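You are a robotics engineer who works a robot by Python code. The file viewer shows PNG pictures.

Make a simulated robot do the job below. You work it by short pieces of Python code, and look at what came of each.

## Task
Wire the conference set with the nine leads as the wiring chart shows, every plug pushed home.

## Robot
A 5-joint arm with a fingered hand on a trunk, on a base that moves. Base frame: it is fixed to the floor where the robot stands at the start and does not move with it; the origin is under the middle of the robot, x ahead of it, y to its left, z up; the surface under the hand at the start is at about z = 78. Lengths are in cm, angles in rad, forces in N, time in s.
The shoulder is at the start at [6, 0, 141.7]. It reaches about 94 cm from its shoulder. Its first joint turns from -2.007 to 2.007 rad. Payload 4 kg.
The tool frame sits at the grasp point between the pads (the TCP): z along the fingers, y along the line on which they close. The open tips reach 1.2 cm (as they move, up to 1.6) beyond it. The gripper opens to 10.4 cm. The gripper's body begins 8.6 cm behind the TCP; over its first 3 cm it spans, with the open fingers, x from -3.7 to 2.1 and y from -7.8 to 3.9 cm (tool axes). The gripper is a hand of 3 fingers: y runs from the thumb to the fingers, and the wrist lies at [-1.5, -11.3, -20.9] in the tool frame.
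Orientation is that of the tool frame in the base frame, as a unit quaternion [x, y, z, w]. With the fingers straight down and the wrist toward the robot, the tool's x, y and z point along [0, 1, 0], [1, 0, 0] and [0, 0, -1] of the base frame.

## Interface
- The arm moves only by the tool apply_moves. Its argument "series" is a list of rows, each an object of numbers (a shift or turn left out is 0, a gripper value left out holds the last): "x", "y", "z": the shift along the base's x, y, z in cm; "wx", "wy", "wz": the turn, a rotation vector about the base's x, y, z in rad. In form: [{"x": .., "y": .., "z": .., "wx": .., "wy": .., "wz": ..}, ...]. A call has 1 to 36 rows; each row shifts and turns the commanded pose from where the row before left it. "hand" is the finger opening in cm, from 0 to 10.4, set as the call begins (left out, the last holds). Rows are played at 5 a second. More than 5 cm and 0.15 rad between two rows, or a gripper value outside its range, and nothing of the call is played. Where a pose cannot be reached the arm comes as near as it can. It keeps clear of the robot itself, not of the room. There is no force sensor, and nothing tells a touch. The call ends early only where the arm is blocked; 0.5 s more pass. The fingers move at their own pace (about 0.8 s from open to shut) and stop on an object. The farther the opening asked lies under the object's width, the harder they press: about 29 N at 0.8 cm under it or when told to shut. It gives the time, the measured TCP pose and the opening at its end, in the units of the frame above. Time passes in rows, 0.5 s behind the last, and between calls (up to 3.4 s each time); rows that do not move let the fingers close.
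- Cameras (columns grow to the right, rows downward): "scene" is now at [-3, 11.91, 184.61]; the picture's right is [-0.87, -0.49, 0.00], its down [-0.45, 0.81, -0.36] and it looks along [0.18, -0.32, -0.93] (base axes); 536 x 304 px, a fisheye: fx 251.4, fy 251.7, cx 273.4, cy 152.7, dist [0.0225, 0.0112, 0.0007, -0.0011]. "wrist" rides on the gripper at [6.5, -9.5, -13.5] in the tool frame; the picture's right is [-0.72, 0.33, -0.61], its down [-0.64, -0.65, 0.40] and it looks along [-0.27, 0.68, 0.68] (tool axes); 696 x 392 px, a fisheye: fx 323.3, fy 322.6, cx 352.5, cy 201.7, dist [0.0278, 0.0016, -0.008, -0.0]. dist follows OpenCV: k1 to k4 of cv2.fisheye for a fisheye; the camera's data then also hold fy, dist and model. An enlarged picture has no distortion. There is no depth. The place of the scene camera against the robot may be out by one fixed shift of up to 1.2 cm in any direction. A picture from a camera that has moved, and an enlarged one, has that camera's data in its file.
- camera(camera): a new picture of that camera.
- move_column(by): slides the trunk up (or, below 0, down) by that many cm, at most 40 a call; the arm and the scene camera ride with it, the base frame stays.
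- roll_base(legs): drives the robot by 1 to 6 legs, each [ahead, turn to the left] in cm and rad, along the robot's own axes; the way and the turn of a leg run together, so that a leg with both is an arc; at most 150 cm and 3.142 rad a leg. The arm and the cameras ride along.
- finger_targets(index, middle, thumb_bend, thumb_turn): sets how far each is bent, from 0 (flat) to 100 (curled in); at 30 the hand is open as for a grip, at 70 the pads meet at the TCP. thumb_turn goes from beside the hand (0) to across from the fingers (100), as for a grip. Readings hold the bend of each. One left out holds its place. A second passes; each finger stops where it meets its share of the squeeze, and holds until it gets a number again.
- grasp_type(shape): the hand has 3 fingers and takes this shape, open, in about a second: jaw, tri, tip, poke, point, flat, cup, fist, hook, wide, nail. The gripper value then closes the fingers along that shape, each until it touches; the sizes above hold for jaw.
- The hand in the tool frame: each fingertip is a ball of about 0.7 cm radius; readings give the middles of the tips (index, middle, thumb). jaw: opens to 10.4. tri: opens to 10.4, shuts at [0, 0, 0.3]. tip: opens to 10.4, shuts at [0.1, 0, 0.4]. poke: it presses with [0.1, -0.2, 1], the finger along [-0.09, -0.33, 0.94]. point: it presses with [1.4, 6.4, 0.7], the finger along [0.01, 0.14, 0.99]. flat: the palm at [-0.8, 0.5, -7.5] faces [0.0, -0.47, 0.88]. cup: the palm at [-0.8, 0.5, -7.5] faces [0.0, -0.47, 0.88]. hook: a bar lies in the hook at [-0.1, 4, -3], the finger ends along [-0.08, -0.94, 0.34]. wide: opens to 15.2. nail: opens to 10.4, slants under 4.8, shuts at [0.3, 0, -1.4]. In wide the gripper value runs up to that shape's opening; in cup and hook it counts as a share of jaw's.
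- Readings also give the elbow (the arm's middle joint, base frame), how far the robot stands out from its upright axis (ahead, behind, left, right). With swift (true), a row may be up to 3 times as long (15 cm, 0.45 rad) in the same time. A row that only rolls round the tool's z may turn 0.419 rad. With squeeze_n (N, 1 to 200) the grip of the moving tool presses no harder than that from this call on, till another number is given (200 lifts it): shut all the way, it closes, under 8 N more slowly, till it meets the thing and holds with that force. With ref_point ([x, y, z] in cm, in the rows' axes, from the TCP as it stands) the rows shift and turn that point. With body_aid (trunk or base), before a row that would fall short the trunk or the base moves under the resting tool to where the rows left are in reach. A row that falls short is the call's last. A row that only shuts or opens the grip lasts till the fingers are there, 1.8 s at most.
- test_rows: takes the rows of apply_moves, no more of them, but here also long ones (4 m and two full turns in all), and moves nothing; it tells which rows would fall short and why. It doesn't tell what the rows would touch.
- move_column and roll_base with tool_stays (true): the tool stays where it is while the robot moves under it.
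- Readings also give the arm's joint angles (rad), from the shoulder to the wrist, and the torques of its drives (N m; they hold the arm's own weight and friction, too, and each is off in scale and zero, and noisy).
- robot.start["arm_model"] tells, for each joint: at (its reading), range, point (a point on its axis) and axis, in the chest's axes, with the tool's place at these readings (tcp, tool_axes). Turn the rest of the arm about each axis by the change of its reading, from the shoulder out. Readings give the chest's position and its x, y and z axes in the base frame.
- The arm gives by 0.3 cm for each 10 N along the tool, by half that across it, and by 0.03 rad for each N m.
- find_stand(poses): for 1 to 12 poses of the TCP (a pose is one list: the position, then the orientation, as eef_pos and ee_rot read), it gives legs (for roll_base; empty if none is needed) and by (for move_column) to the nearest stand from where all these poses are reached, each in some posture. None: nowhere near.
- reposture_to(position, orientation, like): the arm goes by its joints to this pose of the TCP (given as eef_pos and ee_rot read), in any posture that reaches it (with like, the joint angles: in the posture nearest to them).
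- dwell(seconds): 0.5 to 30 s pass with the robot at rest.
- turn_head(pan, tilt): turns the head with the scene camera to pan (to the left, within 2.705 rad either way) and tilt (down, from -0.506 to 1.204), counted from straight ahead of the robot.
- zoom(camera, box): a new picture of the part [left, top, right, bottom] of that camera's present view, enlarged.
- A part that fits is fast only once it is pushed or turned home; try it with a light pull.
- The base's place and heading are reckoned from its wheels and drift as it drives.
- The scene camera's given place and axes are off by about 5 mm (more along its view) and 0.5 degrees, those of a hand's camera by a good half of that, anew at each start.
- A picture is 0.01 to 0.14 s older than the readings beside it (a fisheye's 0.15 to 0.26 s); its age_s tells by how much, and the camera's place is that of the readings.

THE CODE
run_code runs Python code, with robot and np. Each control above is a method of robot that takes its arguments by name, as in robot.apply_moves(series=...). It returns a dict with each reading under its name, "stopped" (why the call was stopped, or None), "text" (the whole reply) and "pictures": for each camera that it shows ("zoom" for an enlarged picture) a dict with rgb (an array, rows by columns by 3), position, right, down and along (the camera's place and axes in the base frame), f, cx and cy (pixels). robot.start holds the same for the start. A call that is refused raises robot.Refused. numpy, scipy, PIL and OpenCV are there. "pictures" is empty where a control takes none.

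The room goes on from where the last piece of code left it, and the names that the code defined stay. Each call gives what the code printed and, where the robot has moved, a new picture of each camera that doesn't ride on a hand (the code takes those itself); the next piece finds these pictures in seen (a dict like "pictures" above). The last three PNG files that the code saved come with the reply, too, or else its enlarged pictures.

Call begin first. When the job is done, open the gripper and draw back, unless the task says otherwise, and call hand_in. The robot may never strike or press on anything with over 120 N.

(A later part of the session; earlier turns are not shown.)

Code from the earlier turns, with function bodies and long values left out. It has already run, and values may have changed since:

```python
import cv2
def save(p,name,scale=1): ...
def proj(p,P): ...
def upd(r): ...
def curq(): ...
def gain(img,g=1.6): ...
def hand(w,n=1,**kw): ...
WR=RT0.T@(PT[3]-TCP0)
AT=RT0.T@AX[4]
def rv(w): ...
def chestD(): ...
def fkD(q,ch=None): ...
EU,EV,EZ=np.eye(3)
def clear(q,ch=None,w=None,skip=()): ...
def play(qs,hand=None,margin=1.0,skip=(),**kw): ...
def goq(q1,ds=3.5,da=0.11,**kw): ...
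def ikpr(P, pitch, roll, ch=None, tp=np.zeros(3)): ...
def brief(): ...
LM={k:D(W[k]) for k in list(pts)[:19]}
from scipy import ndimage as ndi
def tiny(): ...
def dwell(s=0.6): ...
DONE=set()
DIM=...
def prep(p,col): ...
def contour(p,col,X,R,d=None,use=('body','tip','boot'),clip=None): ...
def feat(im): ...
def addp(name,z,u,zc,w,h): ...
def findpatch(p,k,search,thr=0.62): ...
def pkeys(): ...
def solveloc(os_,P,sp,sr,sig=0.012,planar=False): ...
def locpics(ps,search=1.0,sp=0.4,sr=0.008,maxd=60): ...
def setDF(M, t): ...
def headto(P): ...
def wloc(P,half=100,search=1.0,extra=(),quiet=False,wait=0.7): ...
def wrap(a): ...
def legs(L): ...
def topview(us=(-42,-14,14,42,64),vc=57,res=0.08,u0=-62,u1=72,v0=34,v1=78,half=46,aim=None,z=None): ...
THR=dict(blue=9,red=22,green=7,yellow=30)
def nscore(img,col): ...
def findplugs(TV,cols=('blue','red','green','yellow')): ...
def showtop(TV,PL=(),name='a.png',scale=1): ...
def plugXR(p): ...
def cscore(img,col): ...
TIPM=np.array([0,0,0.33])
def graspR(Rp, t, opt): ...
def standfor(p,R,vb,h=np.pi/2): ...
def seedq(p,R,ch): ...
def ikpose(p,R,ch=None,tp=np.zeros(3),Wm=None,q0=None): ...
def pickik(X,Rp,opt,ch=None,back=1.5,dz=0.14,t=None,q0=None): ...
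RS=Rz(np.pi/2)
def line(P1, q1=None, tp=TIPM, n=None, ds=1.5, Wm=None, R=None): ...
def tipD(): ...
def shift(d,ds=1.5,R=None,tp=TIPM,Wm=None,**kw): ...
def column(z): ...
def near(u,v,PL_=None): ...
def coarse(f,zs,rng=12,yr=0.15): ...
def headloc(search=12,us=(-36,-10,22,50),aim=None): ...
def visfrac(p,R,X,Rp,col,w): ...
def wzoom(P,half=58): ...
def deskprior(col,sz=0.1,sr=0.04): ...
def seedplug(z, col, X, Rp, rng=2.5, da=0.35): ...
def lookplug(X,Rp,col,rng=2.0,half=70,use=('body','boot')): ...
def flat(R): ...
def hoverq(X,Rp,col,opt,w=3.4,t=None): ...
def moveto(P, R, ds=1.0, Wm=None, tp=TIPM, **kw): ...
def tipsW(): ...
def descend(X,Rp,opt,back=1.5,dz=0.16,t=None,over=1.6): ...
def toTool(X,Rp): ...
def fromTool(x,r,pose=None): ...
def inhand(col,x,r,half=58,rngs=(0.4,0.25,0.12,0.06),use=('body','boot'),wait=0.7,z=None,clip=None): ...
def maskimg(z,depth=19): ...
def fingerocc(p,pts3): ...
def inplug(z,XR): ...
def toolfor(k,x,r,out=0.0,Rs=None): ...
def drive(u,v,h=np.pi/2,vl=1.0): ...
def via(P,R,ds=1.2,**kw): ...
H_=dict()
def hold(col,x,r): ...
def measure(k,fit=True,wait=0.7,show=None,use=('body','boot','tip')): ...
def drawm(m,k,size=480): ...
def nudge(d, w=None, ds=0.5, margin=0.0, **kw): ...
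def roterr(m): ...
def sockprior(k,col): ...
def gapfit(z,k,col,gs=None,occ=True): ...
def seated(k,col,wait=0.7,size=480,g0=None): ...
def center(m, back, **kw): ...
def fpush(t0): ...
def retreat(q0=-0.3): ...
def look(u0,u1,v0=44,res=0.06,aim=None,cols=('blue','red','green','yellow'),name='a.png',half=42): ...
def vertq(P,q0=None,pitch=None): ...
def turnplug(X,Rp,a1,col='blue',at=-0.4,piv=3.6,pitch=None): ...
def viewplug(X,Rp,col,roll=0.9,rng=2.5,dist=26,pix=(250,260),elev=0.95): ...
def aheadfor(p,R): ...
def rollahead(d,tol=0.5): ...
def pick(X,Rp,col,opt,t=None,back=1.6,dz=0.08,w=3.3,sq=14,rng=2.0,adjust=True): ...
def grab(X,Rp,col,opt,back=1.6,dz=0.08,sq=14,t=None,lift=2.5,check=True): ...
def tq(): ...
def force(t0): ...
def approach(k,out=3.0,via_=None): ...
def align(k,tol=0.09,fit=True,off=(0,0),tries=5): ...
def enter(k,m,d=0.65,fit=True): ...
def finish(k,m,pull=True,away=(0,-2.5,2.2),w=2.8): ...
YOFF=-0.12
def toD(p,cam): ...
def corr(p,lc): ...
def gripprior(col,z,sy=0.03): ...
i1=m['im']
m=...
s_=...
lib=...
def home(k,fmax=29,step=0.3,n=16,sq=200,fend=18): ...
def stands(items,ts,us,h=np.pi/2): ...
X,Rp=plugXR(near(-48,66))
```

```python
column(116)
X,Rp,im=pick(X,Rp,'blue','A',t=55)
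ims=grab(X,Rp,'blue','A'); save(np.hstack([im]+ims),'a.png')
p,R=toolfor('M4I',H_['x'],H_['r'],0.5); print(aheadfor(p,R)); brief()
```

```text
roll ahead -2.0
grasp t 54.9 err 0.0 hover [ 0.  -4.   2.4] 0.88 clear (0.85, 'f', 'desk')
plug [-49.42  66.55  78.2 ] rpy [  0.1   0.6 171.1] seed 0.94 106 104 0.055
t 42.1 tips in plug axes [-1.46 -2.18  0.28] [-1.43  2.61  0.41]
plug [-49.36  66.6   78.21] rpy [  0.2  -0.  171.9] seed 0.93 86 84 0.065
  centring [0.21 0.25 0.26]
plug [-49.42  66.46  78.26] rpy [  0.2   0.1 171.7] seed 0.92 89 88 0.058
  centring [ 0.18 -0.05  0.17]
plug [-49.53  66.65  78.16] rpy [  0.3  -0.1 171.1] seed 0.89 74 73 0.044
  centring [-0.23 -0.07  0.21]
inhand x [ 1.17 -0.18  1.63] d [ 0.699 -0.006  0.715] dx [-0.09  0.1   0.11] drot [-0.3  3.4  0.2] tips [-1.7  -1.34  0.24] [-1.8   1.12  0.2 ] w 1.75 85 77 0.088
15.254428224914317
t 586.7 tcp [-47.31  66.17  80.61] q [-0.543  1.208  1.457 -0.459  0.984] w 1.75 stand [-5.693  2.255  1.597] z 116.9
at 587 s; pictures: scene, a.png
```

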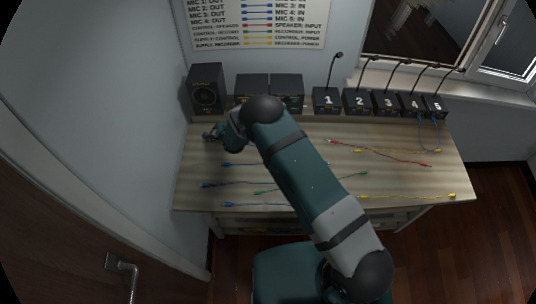

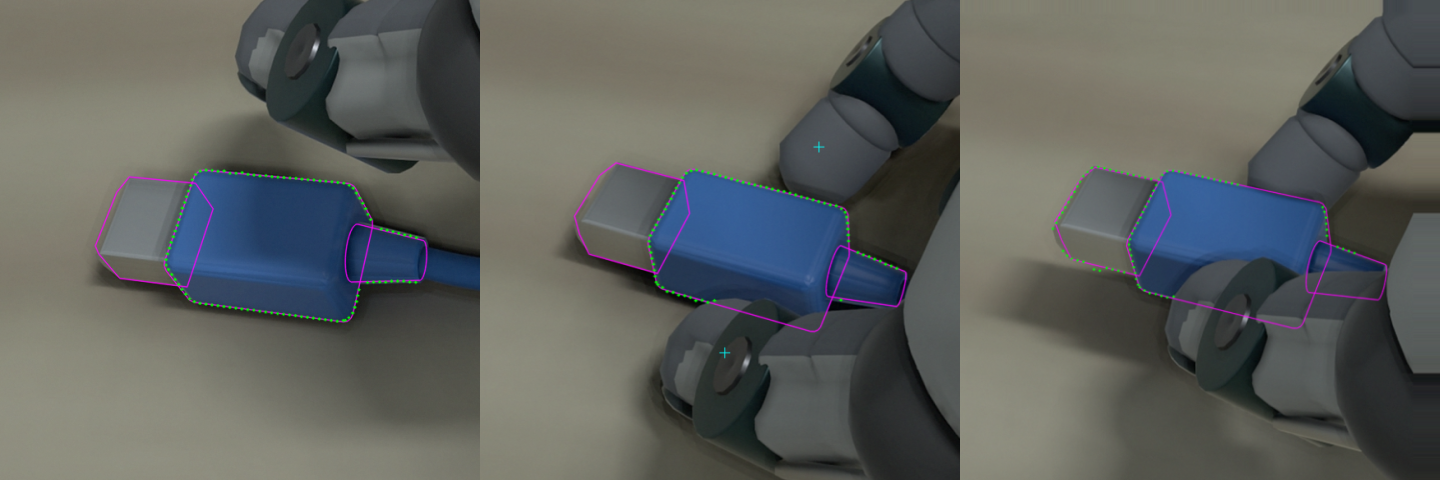

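```python
s_=open('lib22.py').read()
s_=s_.replace("Rf=flat(Rp); e=(tipD()-X)@Rf","Rf=flat(Rp); tl_=z['tool'] if check else poseD(); e=(tl_[0]+tl_[1]@TIPM-X)@Rf")
s_=s_.replace("x,r=toTool(X,flat(Rp)); hold(col,x,r)","hold(col,tl_[1].T@(X-tl_[0]),tl_[1].T@flat(Rp)); x,r=H_['x'],H_['r']")
s_=s_.replace("im=draw(z,col,X,Rp,info['E'][0],crop=3.6,size=480)\n    return X,Rp,im","""im=draw(z,col,X,Rp,info['E'][0],crop=3.6,size=480)
    if t is not None and adjust:
        Rf=flat(Rp); R=graspR(Rf,np.radians(t),opt); d=aheadfor(X-back*Rf[:,0]-R@TIPM,R)
        if abs(d)>1.8 and adjust!=2 and (d<0 or standD()[1]<VMAX-1):
            goq(qh,ds=2); return pick(X,Rp,col,opt,t,back,dz,w,sq,1.5,2)
    return X,Rp,im""")
open('lib22.py','w').write(s_); exec(s_)
lib=r'''
def lift(toward,ztop=124):
    # raise the held end while moving it over the cord, till the lead hangs
    p=tipD(); d=np.array(toward,float)-p[:2]; c=chestD()[0][2]
    shift([d[0]*0.3,d[1]*0.3,8],ds=1.2,margin=0.3)
    upd(robot.move_column(by=float(min(140-c,ztop-tipD()[2]))))
    shift([d[0]*0.7,d[1]*0.7,ztop-tipD()[2]],ds=1.2)
def carry(q0=0.0,roll=None):
    q=curq(); q1=ikpr(chestD()[0]+chestD()[1]@np.array([6+50*np.cos(q0),-50*np.sin(q0),0])*[1,1,0]+[0,0,tipD()[2]-chestD()[0][2]],q[1]+q[2]+q[3]-np.pi/2,q[4] if roll is None else roll); goq(q1,ds=1.6,da=0.05)
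def via(P,R,ds=1.2,Wm=None,**kw): return play(line(np.array(P,float),ds=ds,R=R,Wm=Wm),**kw)
def lay(u,v,ztouch,R,zc=116,back=11):
    Wm=np.diag([3,3,6.])
    q,e,w=ikpose(np.array([u,v-8,ztouch+6])-R@TIPM,R,tp=TIPM,Wm=Wm); goq(q,ds=1.8,da=0.06); dwell(3)
    via([u,v,ztouch+5],R,0.6,Wm); dwell(8); via([u,v,ztouch-0.5],R,0.5,Wm); via([u,v-back,ztouch-back-1],R,0.8,Wm)
    upd(robot.move_column(by=-8)); via([u,v-back-5,92],R,0.8,Wm)
    upd(robot.move_column(by=float(zc-chestD()[0][2]),tool_stays=True)); brief()
'''
exec(lib); open('lib26.py','w').write(lib)
lift([-36,62]); brief(); carry(0.15); brief()
f,lc=drive(-12.5,10.5); 
H_['x'],H_['r'],im=inhand('blue',H_['x'],H_['r'],use=('body','boot','tip')); save(im,'a.png')
p,R=toolfor('M4I',H_['x'],H_['r'],0.5); print(aheadfor(p,R)); brief()
```

```text
t 595.3 tcp [-35.93  62.13 124.38] q [-0.424  0.546  2.016 -0.351  0.916] w 1.51 stand [-5.628  2.181  1.597] z 140.13
t 601.1 tcp [  0.42  57.85 124.02] q [ 0.225  0.34   2.423 -0.555  0.909] w 1.2 stand [-5.631  2.222  1.597] z 140.13
headloc (16.6, 3.5, -0.5, 0.4, 0.0) 56 56 0.05 moved [ 0.081 -0.377 -0.001] stand [-12.403   0.436   1.622]
headloc (19.3, 0.4, 0.0, -0.0, 0.0) 62 62 0.05 moved [-0.081  0.155 -0.001] stand [-12.546  10.352   1.577]
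inhand x [ 1.5  -0.12  1.54] d [0.807 0.038 0.589] dx [ 0.16 -0.06  0.3 ] drot [ 0.2 -9.5 -2.5] tips [-1.75 -1.32  0.16] [-1.86  1.21  0.24] w 1.3 87 74 0.134
6.3408069191960506
t 621.7 tcp [ -5.24  65.77 123.96] q [ 0.227  0.346  2.419 -0.555  0.908] w 1.3 stand [-12.546  10.352   1.577] z 140.03
at 622 s; pictures: scene, a.png
```

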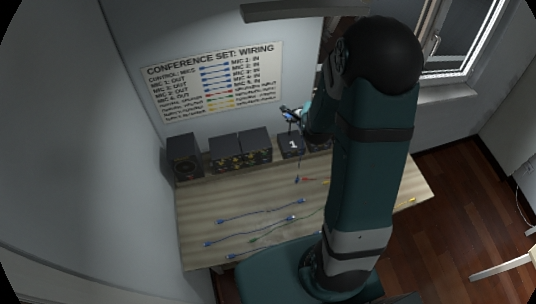

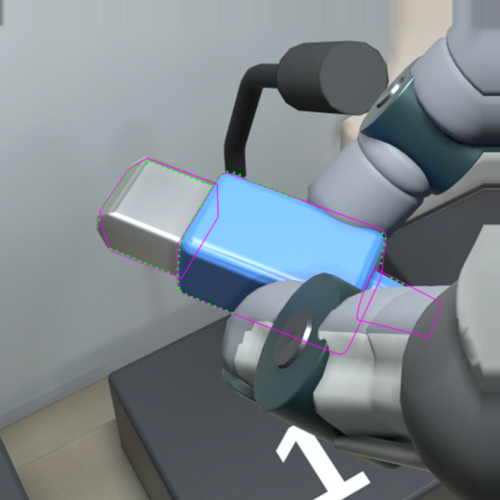

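```python
R=RS@H_['r0'].T
lay(35.5,74.5,114,R,zc=112)
via([41.75,67,85.5],R); 
H_['x'],H_['r'],im=inhand('blue',H_['x'],H_['r'],use=('body','boot','tip'))
p,R=toolfor('M4I',H_['x'],H_['r'],0.5); print(aheadfor(p,R)); save(im,'a.png')
```

```text
t 656.2 tcp [35.48 58.36 92.55] q [ 0.916  0.684  1.932 -0.417  0.906] w 1.3 stand [-12.527  10.358   1.577] z 112.49
inhand x [ 1.5  -0.14  1.56] d [0.805 0.036 0.593] dx [ 0.02  0.01 -0.02] drot [0.3 0.2 0.1] tips [-1.78 -1.33  0.18] [-1.88  1.2   0.25] w 1.3 89 75 0.061
6.519475538897047
at 660 s; pictures: scene, a.png
```

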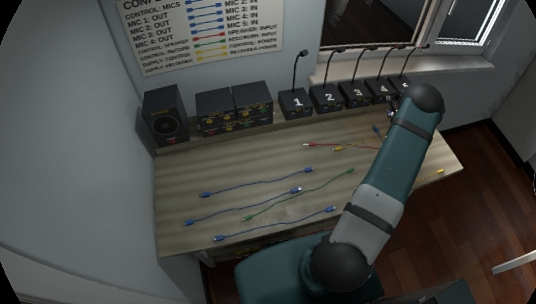

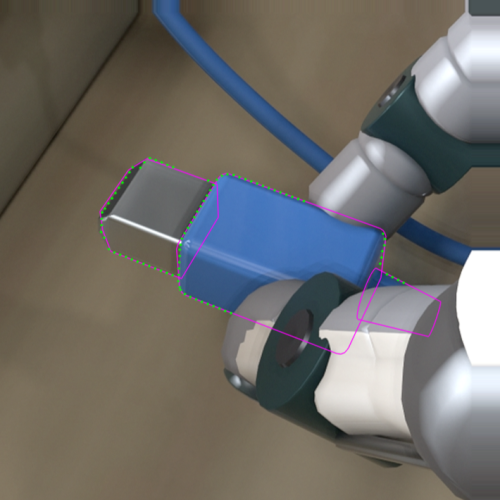

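```python
VMAX=12.5
rollahead(6.5); H_['r0']=H_['r'].copy()
approach('M4I'); m=align('M4I',tol=0.07); i1=m['im']; m=enter('M4I',m); save(np.hstack([i1,m['im']]),'a.png'); print(clear(curq()))
```

```text
M4I du 0.18 dz 0.11 depth -1.52 gap 2.88 | yaw 0.8 pitch 1.2 roll 0.3 | slip [-0.01  0.01  0.02] n 87 0.065 loc 6 0.04 [ 0.15  0.02 -0.15] w 1.3
M4I du -0.01 dz 0.03 depth -0.98 gap 2.34 | yaw 1.4 pitch 0.9 roll 0.5 | slip [-0.  0.  0.] n 91 0.064 loc 6 0.04 [ 0.21 -0.02 -0.07] w 1.3
M4I du -0.01 dz -0.01 depth -0.30 gap 1.66 | yaw 1.7 pitch 1.8 roll 0.8 | slip [0.   0.01 0.02] n 91 0.045 loc 5 0.04 [ 0.17 -0.03 -0.  ] w 1.3
M4I du 0.01 dz -0.10 depth 0.24 gap 1.12 | yaw 2.0 pitch -1.3 roll 0.8 | slip [-0.02 -0.   -0.11] n 72 0.04 loc 4 0.02 [0.3  0.03 0.12] w 1.3
   F 0.6
(2.27, 'tip', 'mics')
at 667 s; pictures: scene, a.png
```

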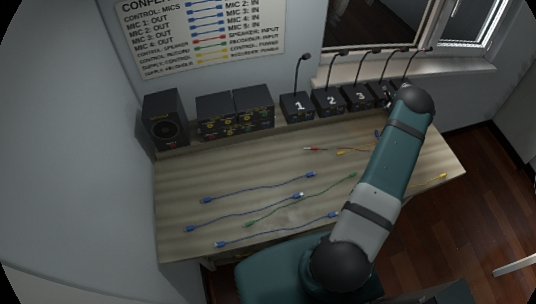

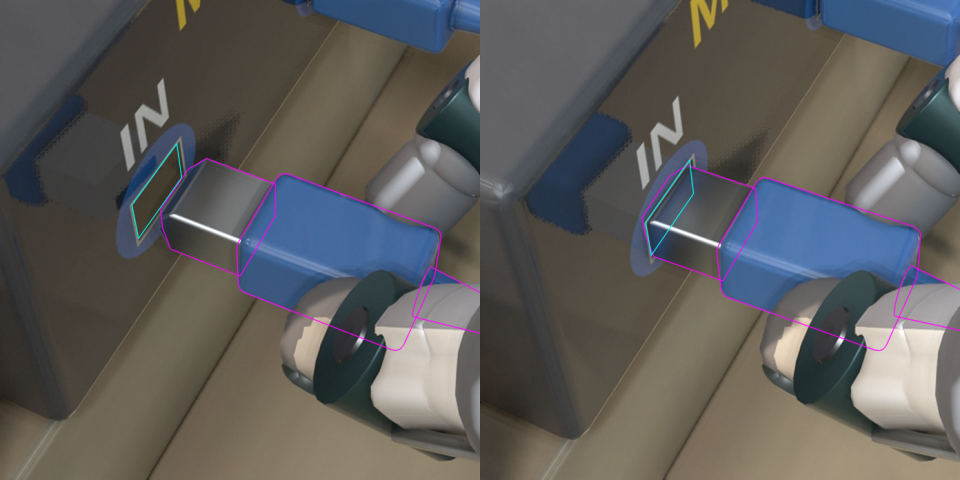

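```python
nudge([0,0.4,0.05],ds=0.2); dwell(0.5); print(force(H_['t0']))
m=home('M4I'); i1=m['im']
if m['gap']<0.13: m=finish('M4I',m)
save(np.hstack([i1,m['im']]),'b.png',0.8)
if 'M4I' in DONE:
    shift([-2,-4,6]); retreat(-0.1); TV,PL=look(15,60,v0=48)
```

```text
3.0
M4I gap 0.95/0.91 (33.4 vs 5.5) tips [-1.75 -1.34  0.22] [-1.71  0.92  0.36] w 1.0 loc 4 0.02 [ 0.2  -0.02 -0.09] tq [ -1.06 -24.6   -7.75  -0.98   0.2 ]
M4I gap 0.74/0.67 (26.5 vs 13.4) tips [-1.66 -1.35  0.26] [-1.75  0.91  0.36] w 0.98 loc 4 0.03 [ 0.29 -0.01 -0.01] tq [ -4.13 -24.7   -8.84  -1.42   0.27]
   F 7.4
M4I gap 0.65/0.68 (24.3 vs 17.3) tips [-1.51 -1.42  0.28] [-1.62  0.77  0.35] w 0.97 loc 4 0.03 [ 0.26  0.   -0.07] tq [ -6.48 -25.78 -10.22  -1.87   0.39]
   F 11.8
M4I gap 0.59/0.60 (22.7 vs 13.4) tips [-1.5  -1.4   0.29] [-1.69  0.83  0.32] w 0.97 loc 4 0.03 [ 0.21 -0.02 -0.08] tq [ -8.15 -26.42 -10.99  -2.33   0.47]
   F 14.9
M4I gap 0.11/0.09 (25.9 vs 24.4) tips [-1.76 -1.31  0.36] [-2.12  0.89  0.39] w 0.97 loc 4 0.04 [ 0.23  0.05 -0.08] tq [ -7.43 -25.83 -11.29  -2.42   0.4 ]
   F 13.7
M4I gap 0.08/0.08 (31.0 vs 6.9) tips [-1.6  -1.29  0.36] [-2.04  0.93  0.31] w 0.97 loc 4 0.04 [0.17 0.11 0.01] tq [ -8.88 -25.29 -11.48  -2.62   0.39]
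   F 16.2
M4I gap 0.08/0.08 (30.3 vs 2.5) tips [-1.41 -1.28  0.43] [-1.97  0.88  0.35] w 0.97 loc 3 0.02 [ 0.08  0.08 -0.06] tq [ -9.61 -26.21 -12.5   -3.05   0.46]
   F 17.8
M4I gap 0.08/0.08 (30.6 vs 3.5) tips [-1.23 -1.29  0.43] [-1.81  0.89  0.24] w 0.98 loc 3 0.01 [ 0.26  0.05 -0.13] tq [-10.21 -26.41 -12.78  -3.16   0.43]
   F 18.8
   ease 8.3
   ease -2.6
M4I gap 0.38/0.35 (49.6 vs 36.5) tips [-1.18 -2.45  0.11] [-1.71  1.92  0.3 ] w 3.16 loc 4 0.03 [ 0.17  0.09 -0.04] tq [  0.1  -24.02  -7.62  -0.76   0.11]
at 683 s; pictures: scene, b.png
```

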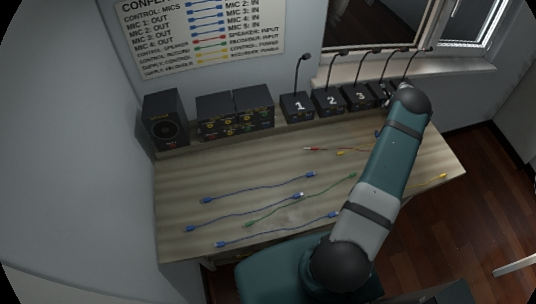

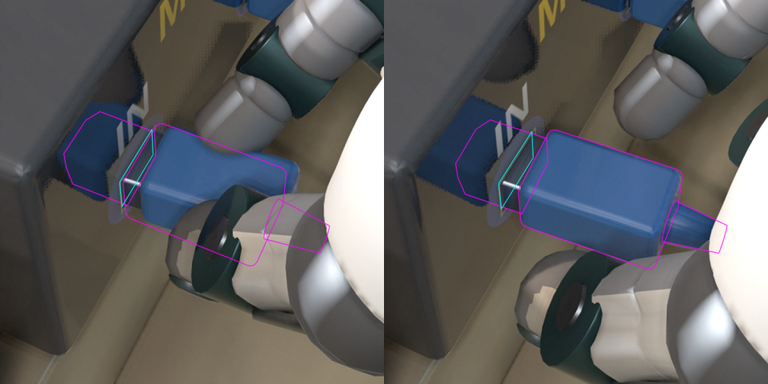

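```python
lib=r'''
def gapfit(z,k,col,gs=None,occ=True,g0=None):
    S,G=prep(z,col); tl=DIM[col]['tl']; gs=np.arange(-0.1,tl+0.3,0.03) if gs is None else gs; sc=[]
    for g in gs:
        X=LM[k]-EV*g; C,ppc=contour(z,col,X,RS,use=('body','boot'))
        M=np.array([c[4] for c in C]); N=np.array([c[5] for c in C]); PL_=np.array([c[6] for c in C]); P3=X+PL_@RS.T
        ok=~fingerocc(z,P3) if occ and z['cam']=='wrist' else np.ones(len(C),bool)
        w=max(0.045*ppc,1.5); f=lambda I,s:ndi.map_coordinates(I,[M[:,1]+s*N[:,1],M[:,0]+s*N[:,0]],order=1,mode='nearest')
        ax=proj(z,X+EV*.1)-proj(z,X); ax/=np.linalg.norm(ax); wt=0.3+np.abs(N@ax)
        d=np.clip(f(S,-w)-f(S,w),-THR[col],1.5*THR[col])/THR[col]
        inner=np.min([f(S,-s*ppc) for s in (0.06,0.11,0.16,0.21,0.26)],0); front=(N@ax>0.3)&(PL_[:,0]>-0.3)
        pen=np.clip(1.2-inner/THR[col],0,1.2)*front
        sc.append(((d-2*pen)*wt)[ok].sum())
    sc=np.array(sc)-(0 if g0 is None else 25*np.maximum(np.abs(gs-g0)-0.15,0)); i=sc.argmax(); far=np.abs(gs-gs[i])>0.2
    return float(gs[i]),round(float(sc[i]),1),round(float(sc[far].max()),1) if far.any() else 0
def square(k,m,back,opt='A'):
    # fingertips onto the socket's axis with the pinch line level and across the plug
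    p,R=m['tool']; pm,Rm=fkD(curq()); col=H_['col']
    if col=='blue':
        t=np.arctan2(R[1,2],-R[2,2]); Rt=graspR(RS,t,opt); Wm=np.diag([0.3,8,8.])
    else:
        Rt=rv(np.cross(R[:,1],R[:,1]*[1,0,1]))@R; Wm=np.diag([3,3,3.])
    d=(LM[k]-EV*(m['gap']+back))-(p+R@(TIPM+[0,YOFF,0]))
    return play(line(pm+Rm@TIPM+d,R=Rt@R.T@Rm,Wm=Wm,ds=0.4),margin=-0.2)
'''
exec(lib); open('lib27.py','w').write(lib)
print(gapfit(m['z'],'M4I','blue'))
square('M4I',m,2.0); m=seated('M4I','blue')
if np.abs(m['T'].mean(0)-[-2.0,YOFF,0]).max()>0.12: square('M4I',m,2.0); m=seated('M4I','blue')
H_['t0']=tq(); i0=m['im']
m=home('M4I'); save(np.hstack([i0,m['im']]),'b.png')
```

```text
(0.38, 49.6, 25.6)
M4I gap 0.38/0.36 (47.8 vs 33.4) tips [-1.94 -2.29  0.05] [-2.19  2.11  0.13] w 3.16 loc 4 0.02 [ 0.26 -0.02 -0.02] tq [  0.06 -23.45  -7.22  -0.8    0.1 ]
M4I gap 0.38/0.37 (41.6 vs 36.9) tips [-1.98 -1.4  -0.02] [-2.08  0.89  0.12] w 1.18 loc 4 0.02 [ 0.09 -0.02 -0.09] tq [  2.42 -24.15  -7.5   -0.97   0.1 ]
M4I gap 0.41/0.37 (36.6 vs 34.4) tips [-1.91 -1.43 -0.02] [-2.01  0.86  0.12] w 1.19 loc 4 0.02 [ 0.18 -0.05 -0.01] tq [ -0.31 -24.84  -9.01  -1.48   0.18]
   F 1.2
M4I gap 0.41/0.37 (39.6 vs 34.1) tips [-1.86 -1.43 -0.04] [-1.91  0.89  0.02] w 1.19 loc 4 0.02 [ 0.17 -0.04 -0.  ] tq [ -2.9  -24.84  -9.64  -1.73   0.22]
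   F 5.8
M4I gap 0.38/0.36 (45.5 vs 36.0) tips [-1.81 -1.45 -0.06] [-1.85  0.87  0.01] w 1.21 loc 4 0.03 [ 0.17  0.06 -0.06] tq [ -5.51 -26.11 -11.67  -2.4    0.36]
   F 10.8
M4I gap 0.38/0.35 (49.3 vs 40.5) tips [-1.65 -1.46 -0.02] [-1.87  0.93  0.  ] w 1.21 loc 4 0.02 [ 0.26  0.06 -0.03] tq [ -6.99 -26.56 -13.13  -2.94   0.4 ]
   F 13.7
M4I gap 0.38/0.34 (46.6 vs 40.3) tips [-1.53 -1.44  0.02] [-1.86  0.84  0.05] w 1.21 loc 4 0.03 [ 0.22  0.12 -0.01] tq [ -8.42 -26.62 -13.29  -2.99   0.41]
   F 16.2
M4I gap 0.35/0.31 (40.1 vs 38.3) tips [-1.22 -1.43  0.05] [-1.62  0.89 -0.2 ] w 1.21 loc 3 0.01 [ 0.16  0.03 -0.03] tq [ -9.22 -27.31 -13.71  -3.28   0.43]
   F 17.7
M4I gap 0.14/0.11 (35.7 vs 27.0) tips [-1.04 -1.35  0.11] [-1.7   0.86 -0.24] w 1.22 loc 3 0.01 [ 0.26 -0.09  0.14] tq [ -8.16 -26.66 -13.68  -3.23   0.37]
   F 15.8
M4I gap 0.11/0.09 (19.5 vs 12.5) tips [-0.79 -1.34  0.14] [-1.48  0.83 -0.19] w 1.23 loc 3 0.02 [ 0.15  0.06 -0.13] tq [ -9.18 -26.94 -13.93  -3.34   0.36]
   F 17.6
at 697 s; pictures: scene, b.png
```

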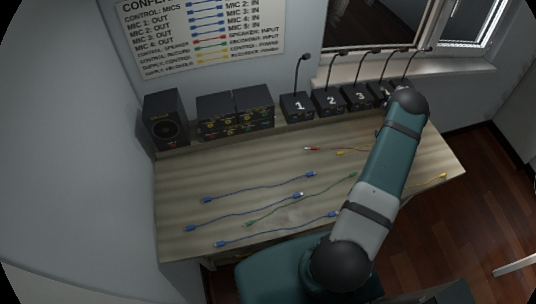

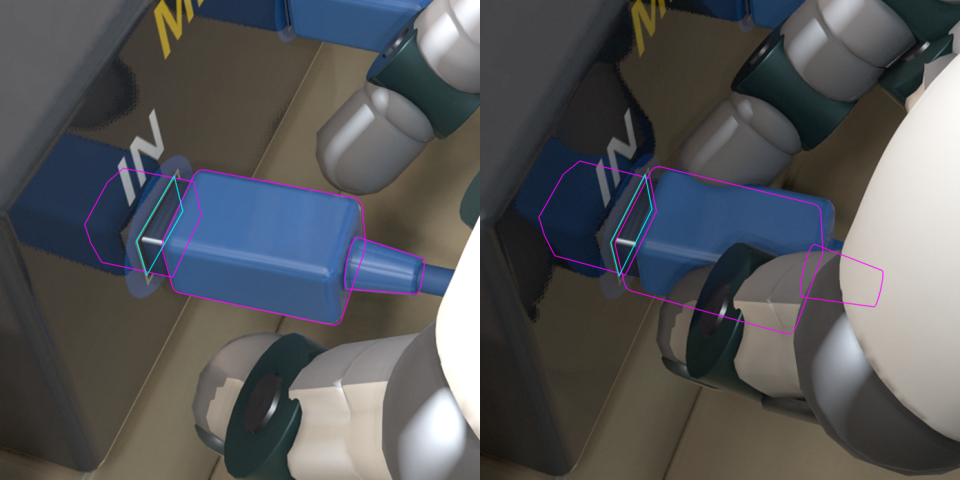

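```python
def ease(F,goal=1.5):
    for i in range(5):
        if F<goal+1: break
        shift([0,-min(max(F/21,0.12),0.7),0],margin=-0.2); dwell(0.5); F=force(H_['t0'])
    return F
print(ease(m['F'])); hand(2.8); m=seated('M4I','blue')
square('M4I',m,3.35); m=seated('M4I','blue')
if np.abs(m['T'].mean(0)-[-3.35,YOFF,0]).max()>0.12: square('M4I',m,3.35); m=seated('M4I','blue')
H_['t0']=tq(); i0=m['im']
hand(0,squeeze_n=8); hand(0,squeeze_n=200); x_=H_.pop('x'); m=seated('M4I','blue'); ims=[m['im']]
for i in range(8):
    shift([0,0.3,0],margin=-0.2); m=seated('M4I','blue'); F=force(H_['t0']); print('   F',F); ims.append(m['im'])
    if F>27 or m['T'][0][0]>-2.4 or (m['gap']<0.12 and F>15): break
m['F']=F
save(np.hstack([i0,ims[0]]+ims[-2:]),'b.png')
```

```text
-0.8
M4I gap 0.32/0.31 (45.0 vs 39.4) tips [-0.45 -2.19 -0.2 ] [-0.78  2.14 -0.09] w 3.06 loc 3 0.01 [ 0.29  0.03 -0.1 ] tq [  0.09 -23.8   -7.29  -0.81   0.1 ]
M4I gap 0.35/0.31 (61.9 vs 51.5) tips [-3.24 -2.14  0.05] [-3.54  2.2   0.15] w 3.06 loc 4 0.02 [ 0.23  0.09 -0.03] tq [  0.02 -22.97  -7.06  -0.83   0.12]
M4I gap 0.35/0.31 (62.4 vs 51.6) tips [-3.18 -2.21 -0.1 ] [-3.47  2.13 -0.01] w 3.06 loc 4 0.02 [ 0.23 -0.05  0.01] tq [  0.11 -23.44  -7.12  -0.8    0.11]
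M4I gap 0.35/0.31 (63.3 vs 62.2) tips [-3.24 -0.48  0.45] [-3.52 -0.03  0.48] w 0.13 loc 4 0.02 [ 0.18 -0.04  0.  ] tq [ -0.75 -19.84  -4.81   0.04  -0.05]
M4I gap 0.35/0.31 (63.1 vs 61.8) tips [-3.22 -0.53  0.45] [-3.51 -0.08  0.48] w 0.08 loc 4 0.02 [0.38 0.05 0.11] tq [ -4.76 -20.96  -7.17  -0.77   0.1 ]
   F 8.0
M4I gap 0.14/0.11 (61.7 vs 61.1) tips [-3.39 -0.57  0.44] [-3.68 -0.12  0.47] w 0.08 loc 4 0.02 [ 0.16  0.07 -0.04] tq [ -7.97 -21.    -8.13  -1.07   0.2 ]
   F 13.7
M4I gap 0.14/0.11 (61.8 vs 56.0) tips [-3.36 -0.6   0.45] [-3.65 -0.15  0.48] w 0.08 loc 4 0.02 [ 0.16  0.07 -0.04] tq [-11.64 -22.63 -10.02  -1.77   0.37]
   F 20.5
at 713 s; pictures: scene, b.png
```

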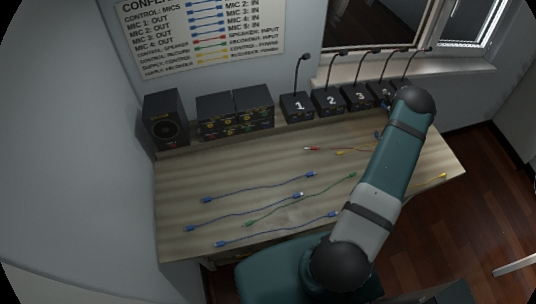

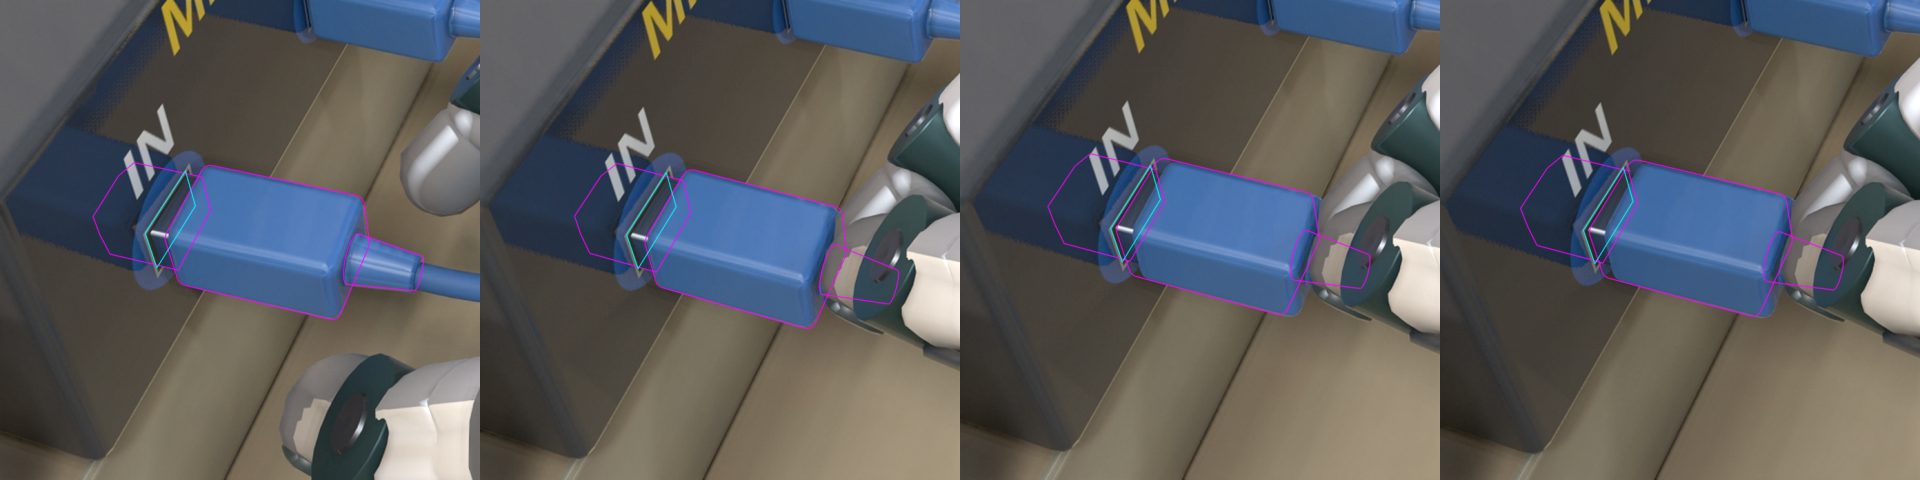

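```python
lib=r'''
def topgap(z,k,col,show=False):
    # walk along the plug's upper side towards the panel till the body's colour ends
    d=DIM[col]; c=z['position']-LM[k]; gs=np.arange(d['tl']+0.9 if col=='blue' else 2.3,-0.3,-0.01); out=[]
    I=cv2.GaussianBlur(z['rgb'].astype(np.float32),(0,0),0.9)
    if col=='blue': L=[(y,d['H']/2-0.03) for y in(-.3,-.1,.1,.3)]
    else: a0=np.arctan2(c[2],c[0]); L=[(d['R']*np.cos(a0+a),d['R']*np.sin(a0+a)) for a in(-.3,-.1,.1,.3)]
    Pr=[]
    for y,h in L:
        uv=proj(z,LM[k]+np.stack([y+0*gs,-gs,h+0*gs],1)); Pr.append(np.stack([ndi.map_coordinates(I[...,j],[uv[:,1],uv[:,0]],order=1) for j in range(3)],1))
    Pr=np.median(Pr,0); s=cscore(Pr,col); i0=int(np.argmin(np.abs(gs-1.0))); ref=np.median(s[i0-25:i0+5])
    lo=np.nonzero(s[i0:]<0.6*ref)[0]
    if show: print(np.round(s[i0::5]).astype(int))
    return round(float(gs[i0+lo[0]]),2) if len(lo) else -1
'''
exec(lib); open('lib28.py','w').write(lib)
print('topgap',topgap(m['z'],'M4I','blue',True)); ims=[]
for i in range(4):
    shift([0,0.22,-0.06],margin=-0.2); m=seated('M4I','blue'); F=force(H_['t0']); tg=topgap(m['z'],'M4I','blue'); print('   F',F,'top',tg); ims.append(gain(cv2.resize(m['z']['rgb'],(480,480))))
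    if F>31 or tg<0.15: break
m['F']=F
save(np.hstack(ims),'b.png')
```

```text
[47 47 47 47 47 48 48 47 48 47 46 43 39 28 11 11  9  4  4 16 23 28 33 35 36 21]
topgap 0.35
M4I gap 0.14/0.11 (59.6 vs 51.1) tips [-3.35 -0.62  0.45] [-3.64 -0.17  0.48] w 0.08 loc 4 0.02 [ 0.27  0.03 -0.03] tq [-12.54 -23.02 -10.69  -2.06   0.45]
   F 22.3 top 0.34
M4I gap 0.14/0.11 (59.3 vs 47.7) tips [-3.33 -0.63  0.45] [-3.62 -0.18  0.48] w 0.08 loc 4 0.02 [ 0.26  0.03 -0.02] tq [-15.67 -22.94 -11.39  -2.32   0.48]
   F 27.7 top 0.33
M4I gap 0.14/0.11 (57.0 vs 41.0) tips [-3.35 -0.73  0.55] [-3.61 -0.19  0.48] w 0.08 loc 4 0.03 [0.25 0.13 0.03] tq [-19.2  -23.94 -13.09  -2.92   0.64]
   F 34.1 top 0.31
at 716 s; pictures: scene, b.png
```

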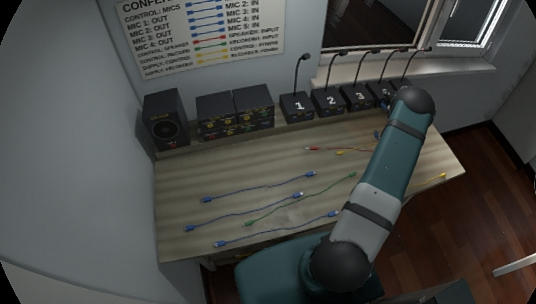

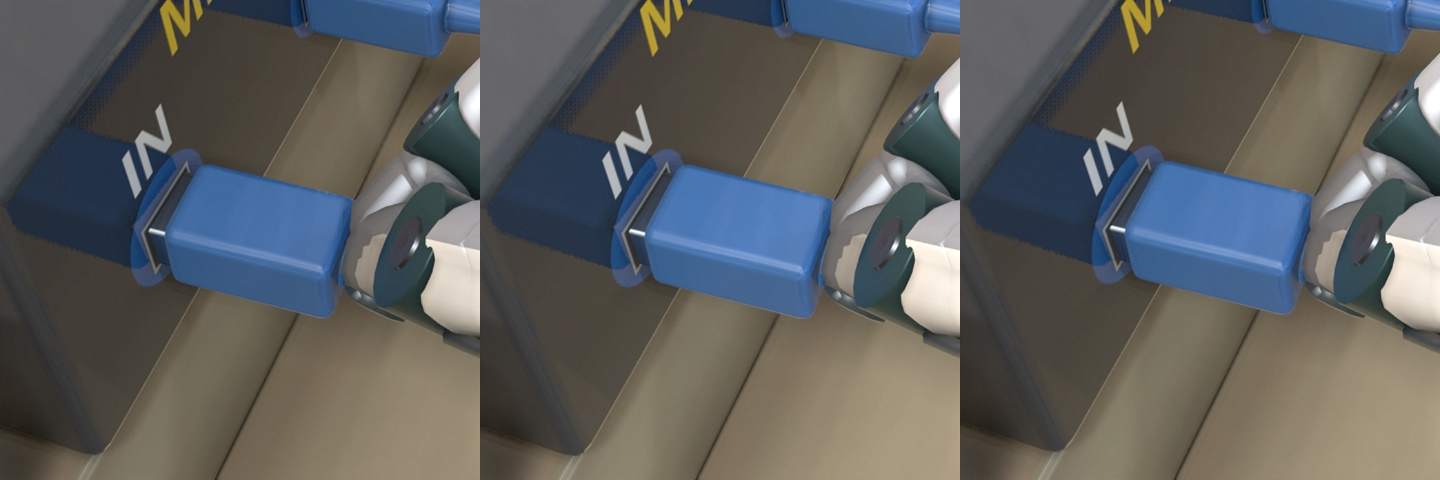

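```python
lib=r'''
def force3(t0,t=None,q=None):
    q=curq() if q is None else q; f=lambda q:(lambda p,R:p+R@TIPM)(*fkD(q)); J=np.array([(f(q+np.eye(5)[i]*1e-4)-f(q))/1e-4 for i in range(5)])/100
    w=1/np.array([0.15,0.5,0.3,0.15,0.06]); return np.linalg.lstsq(J*w[:,None],((tq() if t is None else np.array(t))-t0)*w,rcond=None)[0].round(1)
'''
exec(lib); open('lib29.py','w').write(lib)
print(H_['t0'],force3(H_['t0']))
for t_ in ([-0.75,-19.84,-4.81,0.04,-0.05],[-7.97,-21,-8.13,-1.07,0.2],[-11.64,-22.63,-10.02,-1.77,0.37],[-9.18,-26.94,-13.93,-3.34,0.36],[-5.51,-26.11,-11.67,-2.4,0.36],[2.42,-24.15,-7.5,-0.97,0.1],[-10.21,-26.41,-12.78,-3.16,0.43]): print(force3(H_['t0'],t_))
shift([0,-0.5,0],margin=-0.2); dwell(0.5); print(force3(H_['t0'])); m=seated('M4I','blue'); print(topgap(m['z'],'M4I','blue')); tiny()
```

```text
[  0.11 -23.44  -7.12  -0.8    0.11] [ 0.7 36.1 -7.8]
[-1.1  0.4 -4.4]
[ 0.4 15.3 -6.8]
[ 0.1 21.6 -6.1]
[ 6.2 23.2 -2.6]
[ 3.9 14.2 -0.9]
[ 1.9 -2.3  1. ]
[ 3.5 22.4 -2.2]
[ 0.8 26.6 -8.6]
M4I gap 0.14/0.11 (58.9 vs 42.3) tips [-3.25 -0.62  0.52] [-3.61 -0.17  0.49] w 0.08 loc 4 0.02 [ 0.21 -0.08 -0.04] tq [-13.22 -21.95 -10.22  -1.83   0.36]
0.31
at 718 s; pictures: scene, t.png
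```

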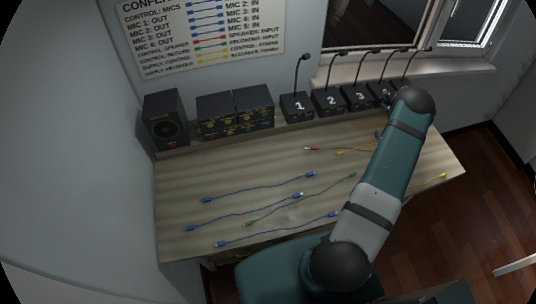

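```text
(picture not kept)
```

```python
ims=[]
for i in range(6):
    F=force3(H_['t0']); d=np.array([-F[0]/40,(27-F[1])/25,(-3.0-F[2])/28]).clip(-0.2,0.2)
    shift(d,margin=-0.2); m=seated('M4I','blue'); tg=topgap(m['z'],'M4I','blue'); print('   d',d.round(2),'F',force3(H_['t0']),'top',tg); ims.append(gain(cv2.resize(m['z']['rgb'],(480,480))))
    if tg<0.2: break
save(np.hstack(ims[-2:]),'b.png')
```

```text
M4I gap 0.14/0.11 (55.6 vs 34.5) tips [-3.23 -0.63  0.54] [-3.56 -0.18  0.41] w 0.08 loc 4 0.02 [ 0.29  0.12 -0.03] tq [-15.   -24.83 -12.38  -2.7    0.54]
   d [-0.02  0.08  0.18] F [ 0.5 28.2 -4.8] top 0.3
M4I gap 0.14/0.12 (59.4 vs 32.9) tips [-3.23 -0.6   0.54] [-3.64 -0.24  0.43] w 0.11 loc 4 0.02 [ 0.28 -0.01 -0.1 ] tq [-15.34 -23.48 -11.21  -2.24   0.47]
   d [-0.01 -0.05  0.06] F [-1.  27.4 -6. ] top 0.29
M4I gap 0.14/0.12 (59.5 vs 31.5) tips [-3.23 -0.59  0.56] [-3.64 -0.23  0.44] w 0.11 loc 4 0.02 [ 0.29 -0.   -0.09] tq [-12.43 -23.54 -10.5   -1.99   0.38]
   d [ 0.02 -0.02  0.11] F [-0.8 22.2 -4.8] top 0.29
M4I gap 0.23/0.21 (62.6 vs 39.1) tips [-3.18 -0.75  0.49] [-3.52 -0.22  0.48] w 0.13 loc 4 0.02 [ 0.33 -0.1  -0.03] tq [-13.66 -24.85 -10.81  -2.28   0.45]
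   d [0.02 0.19 0.06] F [-3.  22.3 -2.5] top 0.28
M4I gap 0.14/0.09 (46.4 vs 5.3) tips [-3.17 -0.8   0.48] [-3.51 -0.27  0.46] w 0.1 loc 4 0.02 [ 0.18 -0.06  0.05] tq [-15.22 -24.82 -11.91  -2.57   0.5 ]
   d [ 0.08  0.19 -0.02] F [-1.1 27.  -4.2] top 0.15
at 723 s; pictures: scene, b.png
```

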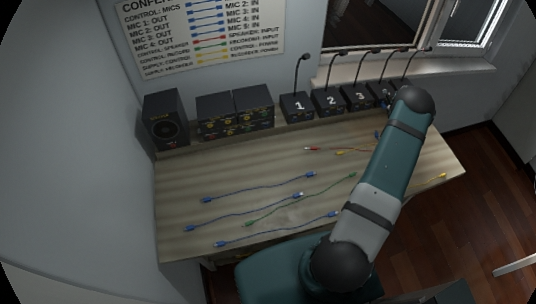

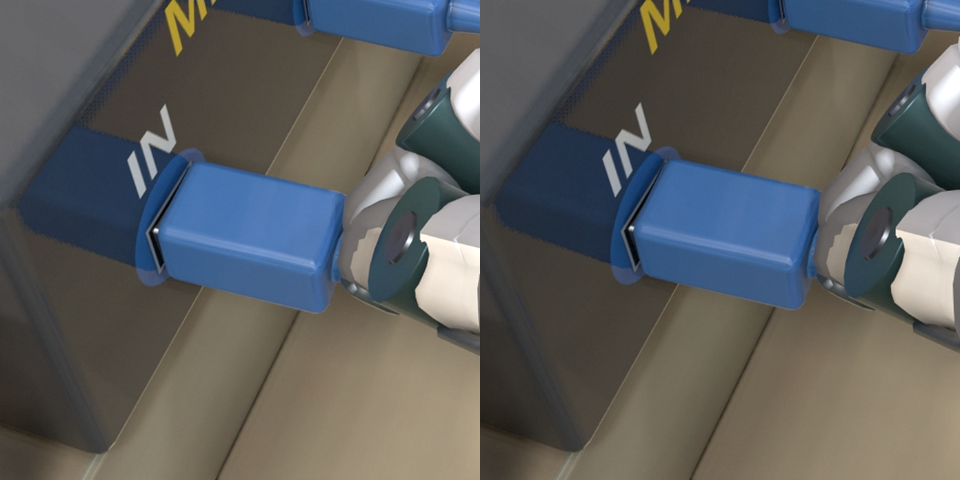

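```python
for goal in ([2,28,-4],[0,28,-2],[-2,28,-5],[0,28,-4]):
    F=force3(H_['t0']); d=((np.array(goal)-F)/[40,25,28]).clip(-0.2,0.2)
    shift(d,margin=-0.2); m=seated('M4I','blue'); tg=topgap(m['z'],'M4I','blue'); print('   d',d.round(2),'F',force3(H_['t0']),'top',tg)
shift([0,-1.3,0],margin=-0.2); hand(3.0); shift([0,-0.5,0.3],margin=-0.2); m=seated('M4I','blue'); print(topgap(m['z'],'M4I','blue',True))
z2=corr(wzoom(LM['M4O']-EV*1.3,58),m['lc']); print(gapfit(z2,'M4O','blue'),topgap(z2,'M4O','blue',True))
save(gain(np.hstack([m['z']['rgb'],z2['rgb']])),'b.png')
```

```text
M4I gap 0.14/0.10 (38.4 vs 1.9) tips [-3.14 -0.83  0.51] [-3.49 -0.3   0.49] w 0.1 loc 4 0.02 [ 0.13 -0.07 -0.07] tq [-16.06 -25.89 -13.43  -3.12   0.64]
   d [0.08 0.04 0.01] F [ 0.9 30.6 -4.1] top 0.14
M4I gap 0.14/0.09 (38.1 vs 1.5) tips [-3.15 -0.82  0.52] [-3.49 -0.29  0.5 ] w 0.1 loc 4 0.02 [ 0.13 -0.08 -0.08] tq [-14.32 -25.49 -12.4   -2.75   0.55]
   d [-0.02 -0.1   0.07] F [-0.1 26.4 -3.4] top 0.14
M4I gap 0.14/0.09 (35.3 vs 1.5) tips [-3.15 -0.82  0.52] [-3.49 -0.29  0.51] w 0.1 loc 4 0.02 [ 0.13 -0.07 -0.08] tq [-16.07 -25.93 -12.51  -2.84   0.57]
   d [-0.05  0.06 -0.06] F [-2.  27.7 -2.6] top 0.14
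M4I gap 0.14/0.09 (37.0 vs 1.9) tips [-3.15 -0.83  0.51] [-3.49 -0.3   0.5 ] w 0.1 loc 4 0.02 [ 0.12 -0.08 -0.07] tq [-16.22 -25.45 -13.11  -3.02   0.59]
   d [ 0.05  0.01 -0.05] F [ 0.6 30.5 -4.6] top 0.14
M4I gap 0.14/0.12 (88.2 vs 25.8) tips [-3.71 -2.54  0.44] [-3.77  1.91  0.48] w 3.0 loc 4 0.02 [ 0.24  0.05 -0.01] tq [  0.05 -23.01  -7.15  -0.82   0.12]
[51 50 50 50 50 50 51 50 51 51 51 51 51 50 49 46 37  9 10 22 31 37 39 40 41 26]
0.18
[46 47 46 46 46 46 45 46 46 46 45 46 46 46 46 45 42 36 18 19 23 30 35 38 33 20]
(0.07999999999999999, 89.1, 34.2) 0.12
at 731 s; pictures: scene, b.png
```

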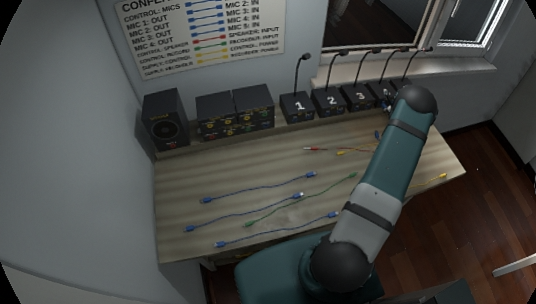

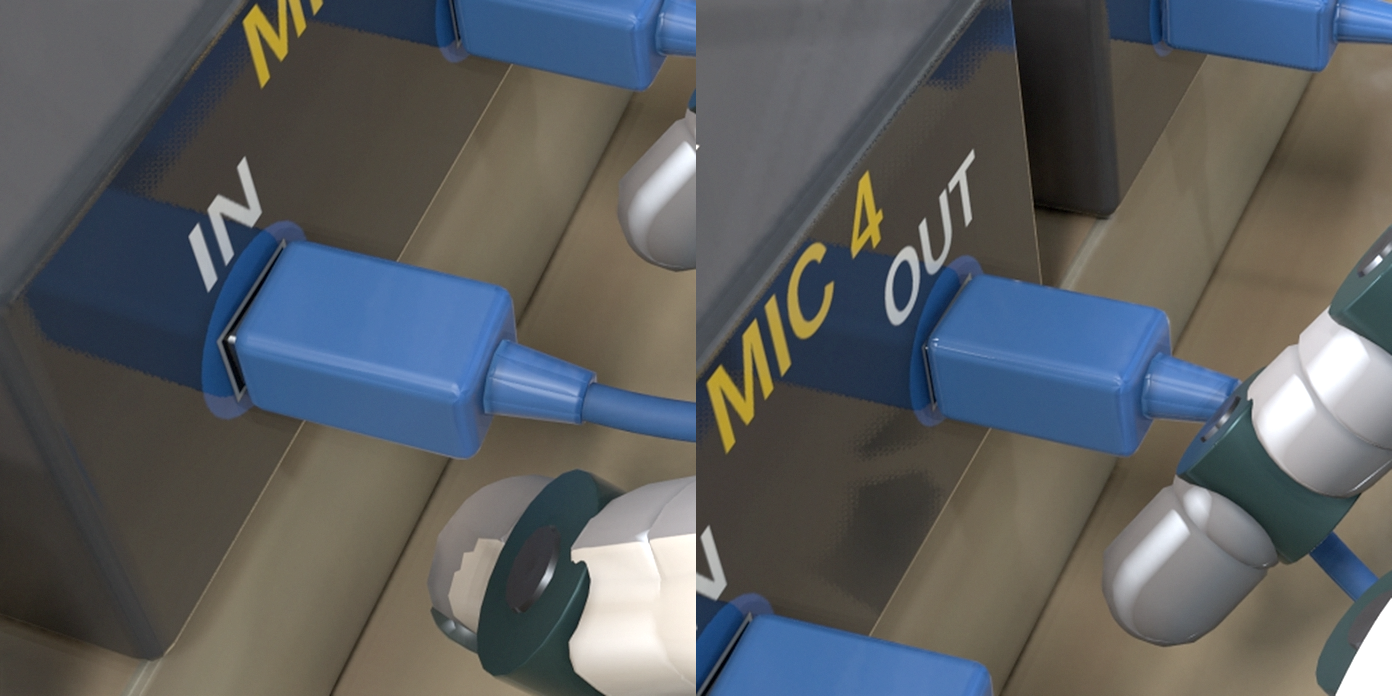

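```python
square('M4I',m,2.8); m=seated('M4I','blue')
if np.abs(m['T'].mean(0)-[-2.8,YOFF,0]).max()>0.08: square('M4I',m,2.8); m=seated('M4I','blue')
H_['t0']=tq(); hand(0,squeeze_n=6); hand(0,squeeze_n=200); ims=[]
for goal in (8,15,22,28,32,32,32,32):
    F=force3(H_['t0']); d=((np.array([0,goal,0])-F)/[40,22,30]).clip(-0.3,0.35)
    shift(d,margin=-0.2); m=seated('M4I','blue'); tg=topgap(m['z'],'M4I','blue'); print('   d',d.round(2),'F',force3(H_['t0']),'top',tg)
    if m['T'][0][0]>-1.6: break
ims.append(m['im'])
for goal in (18,4,-6):
    F=force3(H_['t0']); d=((np.array([0,goal,0])-F)/[40,22,30]).clip(-0.7,0.3); shift(d,margin=-0.2); m=seated('M4I','blue'); print('   F',force3(H_['t0']),'top',topgap(m['z'],'M4I','blue'))
hand(3.0); m=seated('M4I','blue'); print(topgap(m['z'],'M4I','blue')); ims.append(m['im']); save(np.hstack(ims),'b.png')
```

```text
M4I gap 0.14/0.10 (84.9 vs 26.4) tips [-2.58 -2.32 -0.07] [-2.66  2.13 -0.01] w 3.0 loc 4 0.02 [ 0.2   0.01 -0.04] tq [  0.01 -23.52  -7.04  -0.8    0.1 ]
M4I gap 0.14/0.11 (89.1 vs 26.8) tips [-2.76 -2.28  0.02] [-2.84  2.17  0.08] w 3.0 loc 4 0.03 [ 0.25 -0.01  0.04] tq [ -0.07 -23.42  -7.15  -0.82   0.11]
M4I gap 0.11/0.08 (43.5 vs 9.9) tips [-2.95 -0.95  0.2 ] [-3.15  0.36  0.1 ] w 0.39 loc 4 0.02 [ 0.28 -0.14 -0.01] tq [ -6.08 -25.01  -8.43  -1.3    0.24]
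   d [ 0.04  0.26 -0.04] F [-4.2  6.8  1.6] top 0.11
M4I gap 0.11/0.09 (30.8 vs 2.1) tips [-2.89 -1.01  0.22] [-3.09  0.27  0.24] w 0.11 loc 4 0.02 [0.29 0.1  0.05] tq [ -7.34 -24.88  -9.68  -1.75   0.24]
   d [ 0.11  0.35 -0.05] F [-1.3 12.  -0.6] top 0.1
M4I gap 0.17/0.10 (18.7 vs -0.6) tips [-2.82 -1.1   0.2 ] [-3.02  0.18  0.22] w 0.06 loc 4 0.02 [0.18 0.1  0.  ] tq [-11.17 -26.48 -11.78  -2.57   0.4 ]
   d [0.03 0.35 0.02] F [-1.  19.3 -0.3] top 0.11
M4I gap 0.17/0.11 (18.0 vs -3.0) tips [-2.78 -1.11  0.23] [-3.13  0.2   0.17] w 0.06 loc 4 0.02 [ 0.2   0.1  -0.11] tq [-15.76 -27.71 -13.51  -3.2    0.51]
   d [0.02 0.35 0.01] F [-1.9 26.8 -0.2] top 0.11
M4I gap 0.17/0.13 (17.6 vs -1.7) tips [-2.74 -1.2   0.22] [-3.09  0.11  0.16] w 0.06 loc 4 0.02 [ 0.2  -0.02 -0.06] tq [-17.02 -27.57 -14.31  -3.51   0.57]
   d [0.05 0.24 0.01] F [-0.1 30.8 -1.8] top 0.13
M4I gap 0.17/0.12 (15.8 vs -4.5) tips [-2.73 -1.23  0.32] [-3.    0.28  0.08] w 0.05 loc 4 0.02 [ 0.27  0.01 -0.06] tq [-20.91 -28.01 -14.95  -3.86   0.64]
   d [0.   0.05 0.06] F [-2.1 36.  -1.8] top 0.12
M4I gap 0.14/0.10 (20.6 vs 0.7) tips [-2.74 -1.23  0.33] [-3.15  0.22  0.12] w 0.03 loc 4 0.02 [ 0.26  0.02 -0.08] tq [-19.04 -28.35 -15.51  -3.84   0.65]
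   d [ 0.05 -0.18  0.06] F [ 0.1 34.7 -1.8] top 0.11
M4I gap 0.17/0.15 (12.8 vs -5.2) tips [-2.7  -1.26  0.37] [-2.97  0.17  0.15] w 0.01 loc 4 0.02 [ 0.2  -0.03  0.05] tq [-17.6  -28.73 -15.04  -3.79   0.65]
   d [-0.   -0.12  0.06] F [-0.5 31.5 -0.3] top 0.11
M4I gap 0.14/0.10 (19.2 vs 3.2) tips [-2.82 -1.13  0.35] [-3.06  0.31  0.17] w 0.09 loc 4 0.02 [ 0.17  0.19 -0.07] tq [-10.17 -25.66 -11.29  -2.3    0.38]
   F [-0.3 18.2 -1.3] top 0.11
M4I gap 0.11/0.10 (28.5 vs 3.0) tips [-2.9  -1.08  0.35] [-3.08  0.43  0.2 ] w 0.09 loc 4 0.02 [0.18 0.02 0.01] tq [ -3.13 -24.29  -8.69  -1.34   0.2 ]
   F [ 0.3  6.  -0.4] top 0.11
M4I gap 0.14/0.13 (50.6 vs 14.7) tips [-3.2  -0.76  0.6 ] [-3.35  0.16  0.55] w 0.04 loc 4 0.02 [0.21 0.1  0.02] tq [  0.56 -21.28  -6.29  -0.42   0.02]
   F [ 1.7  0.5 -3.4] top 0.18
M4I gap 0.14/0.11 (81.3 vs 21.0) tips [-3.33 -2.6   0.22] [-3.36  1.87  0.34] w 2.84 loc 4 0.02 [ 0.27  0.05 -0.03] tq [  0.   -23.26  -7.05  -0.82   0.11]
0.18
at 754 s; pictures: scene, b.png
```

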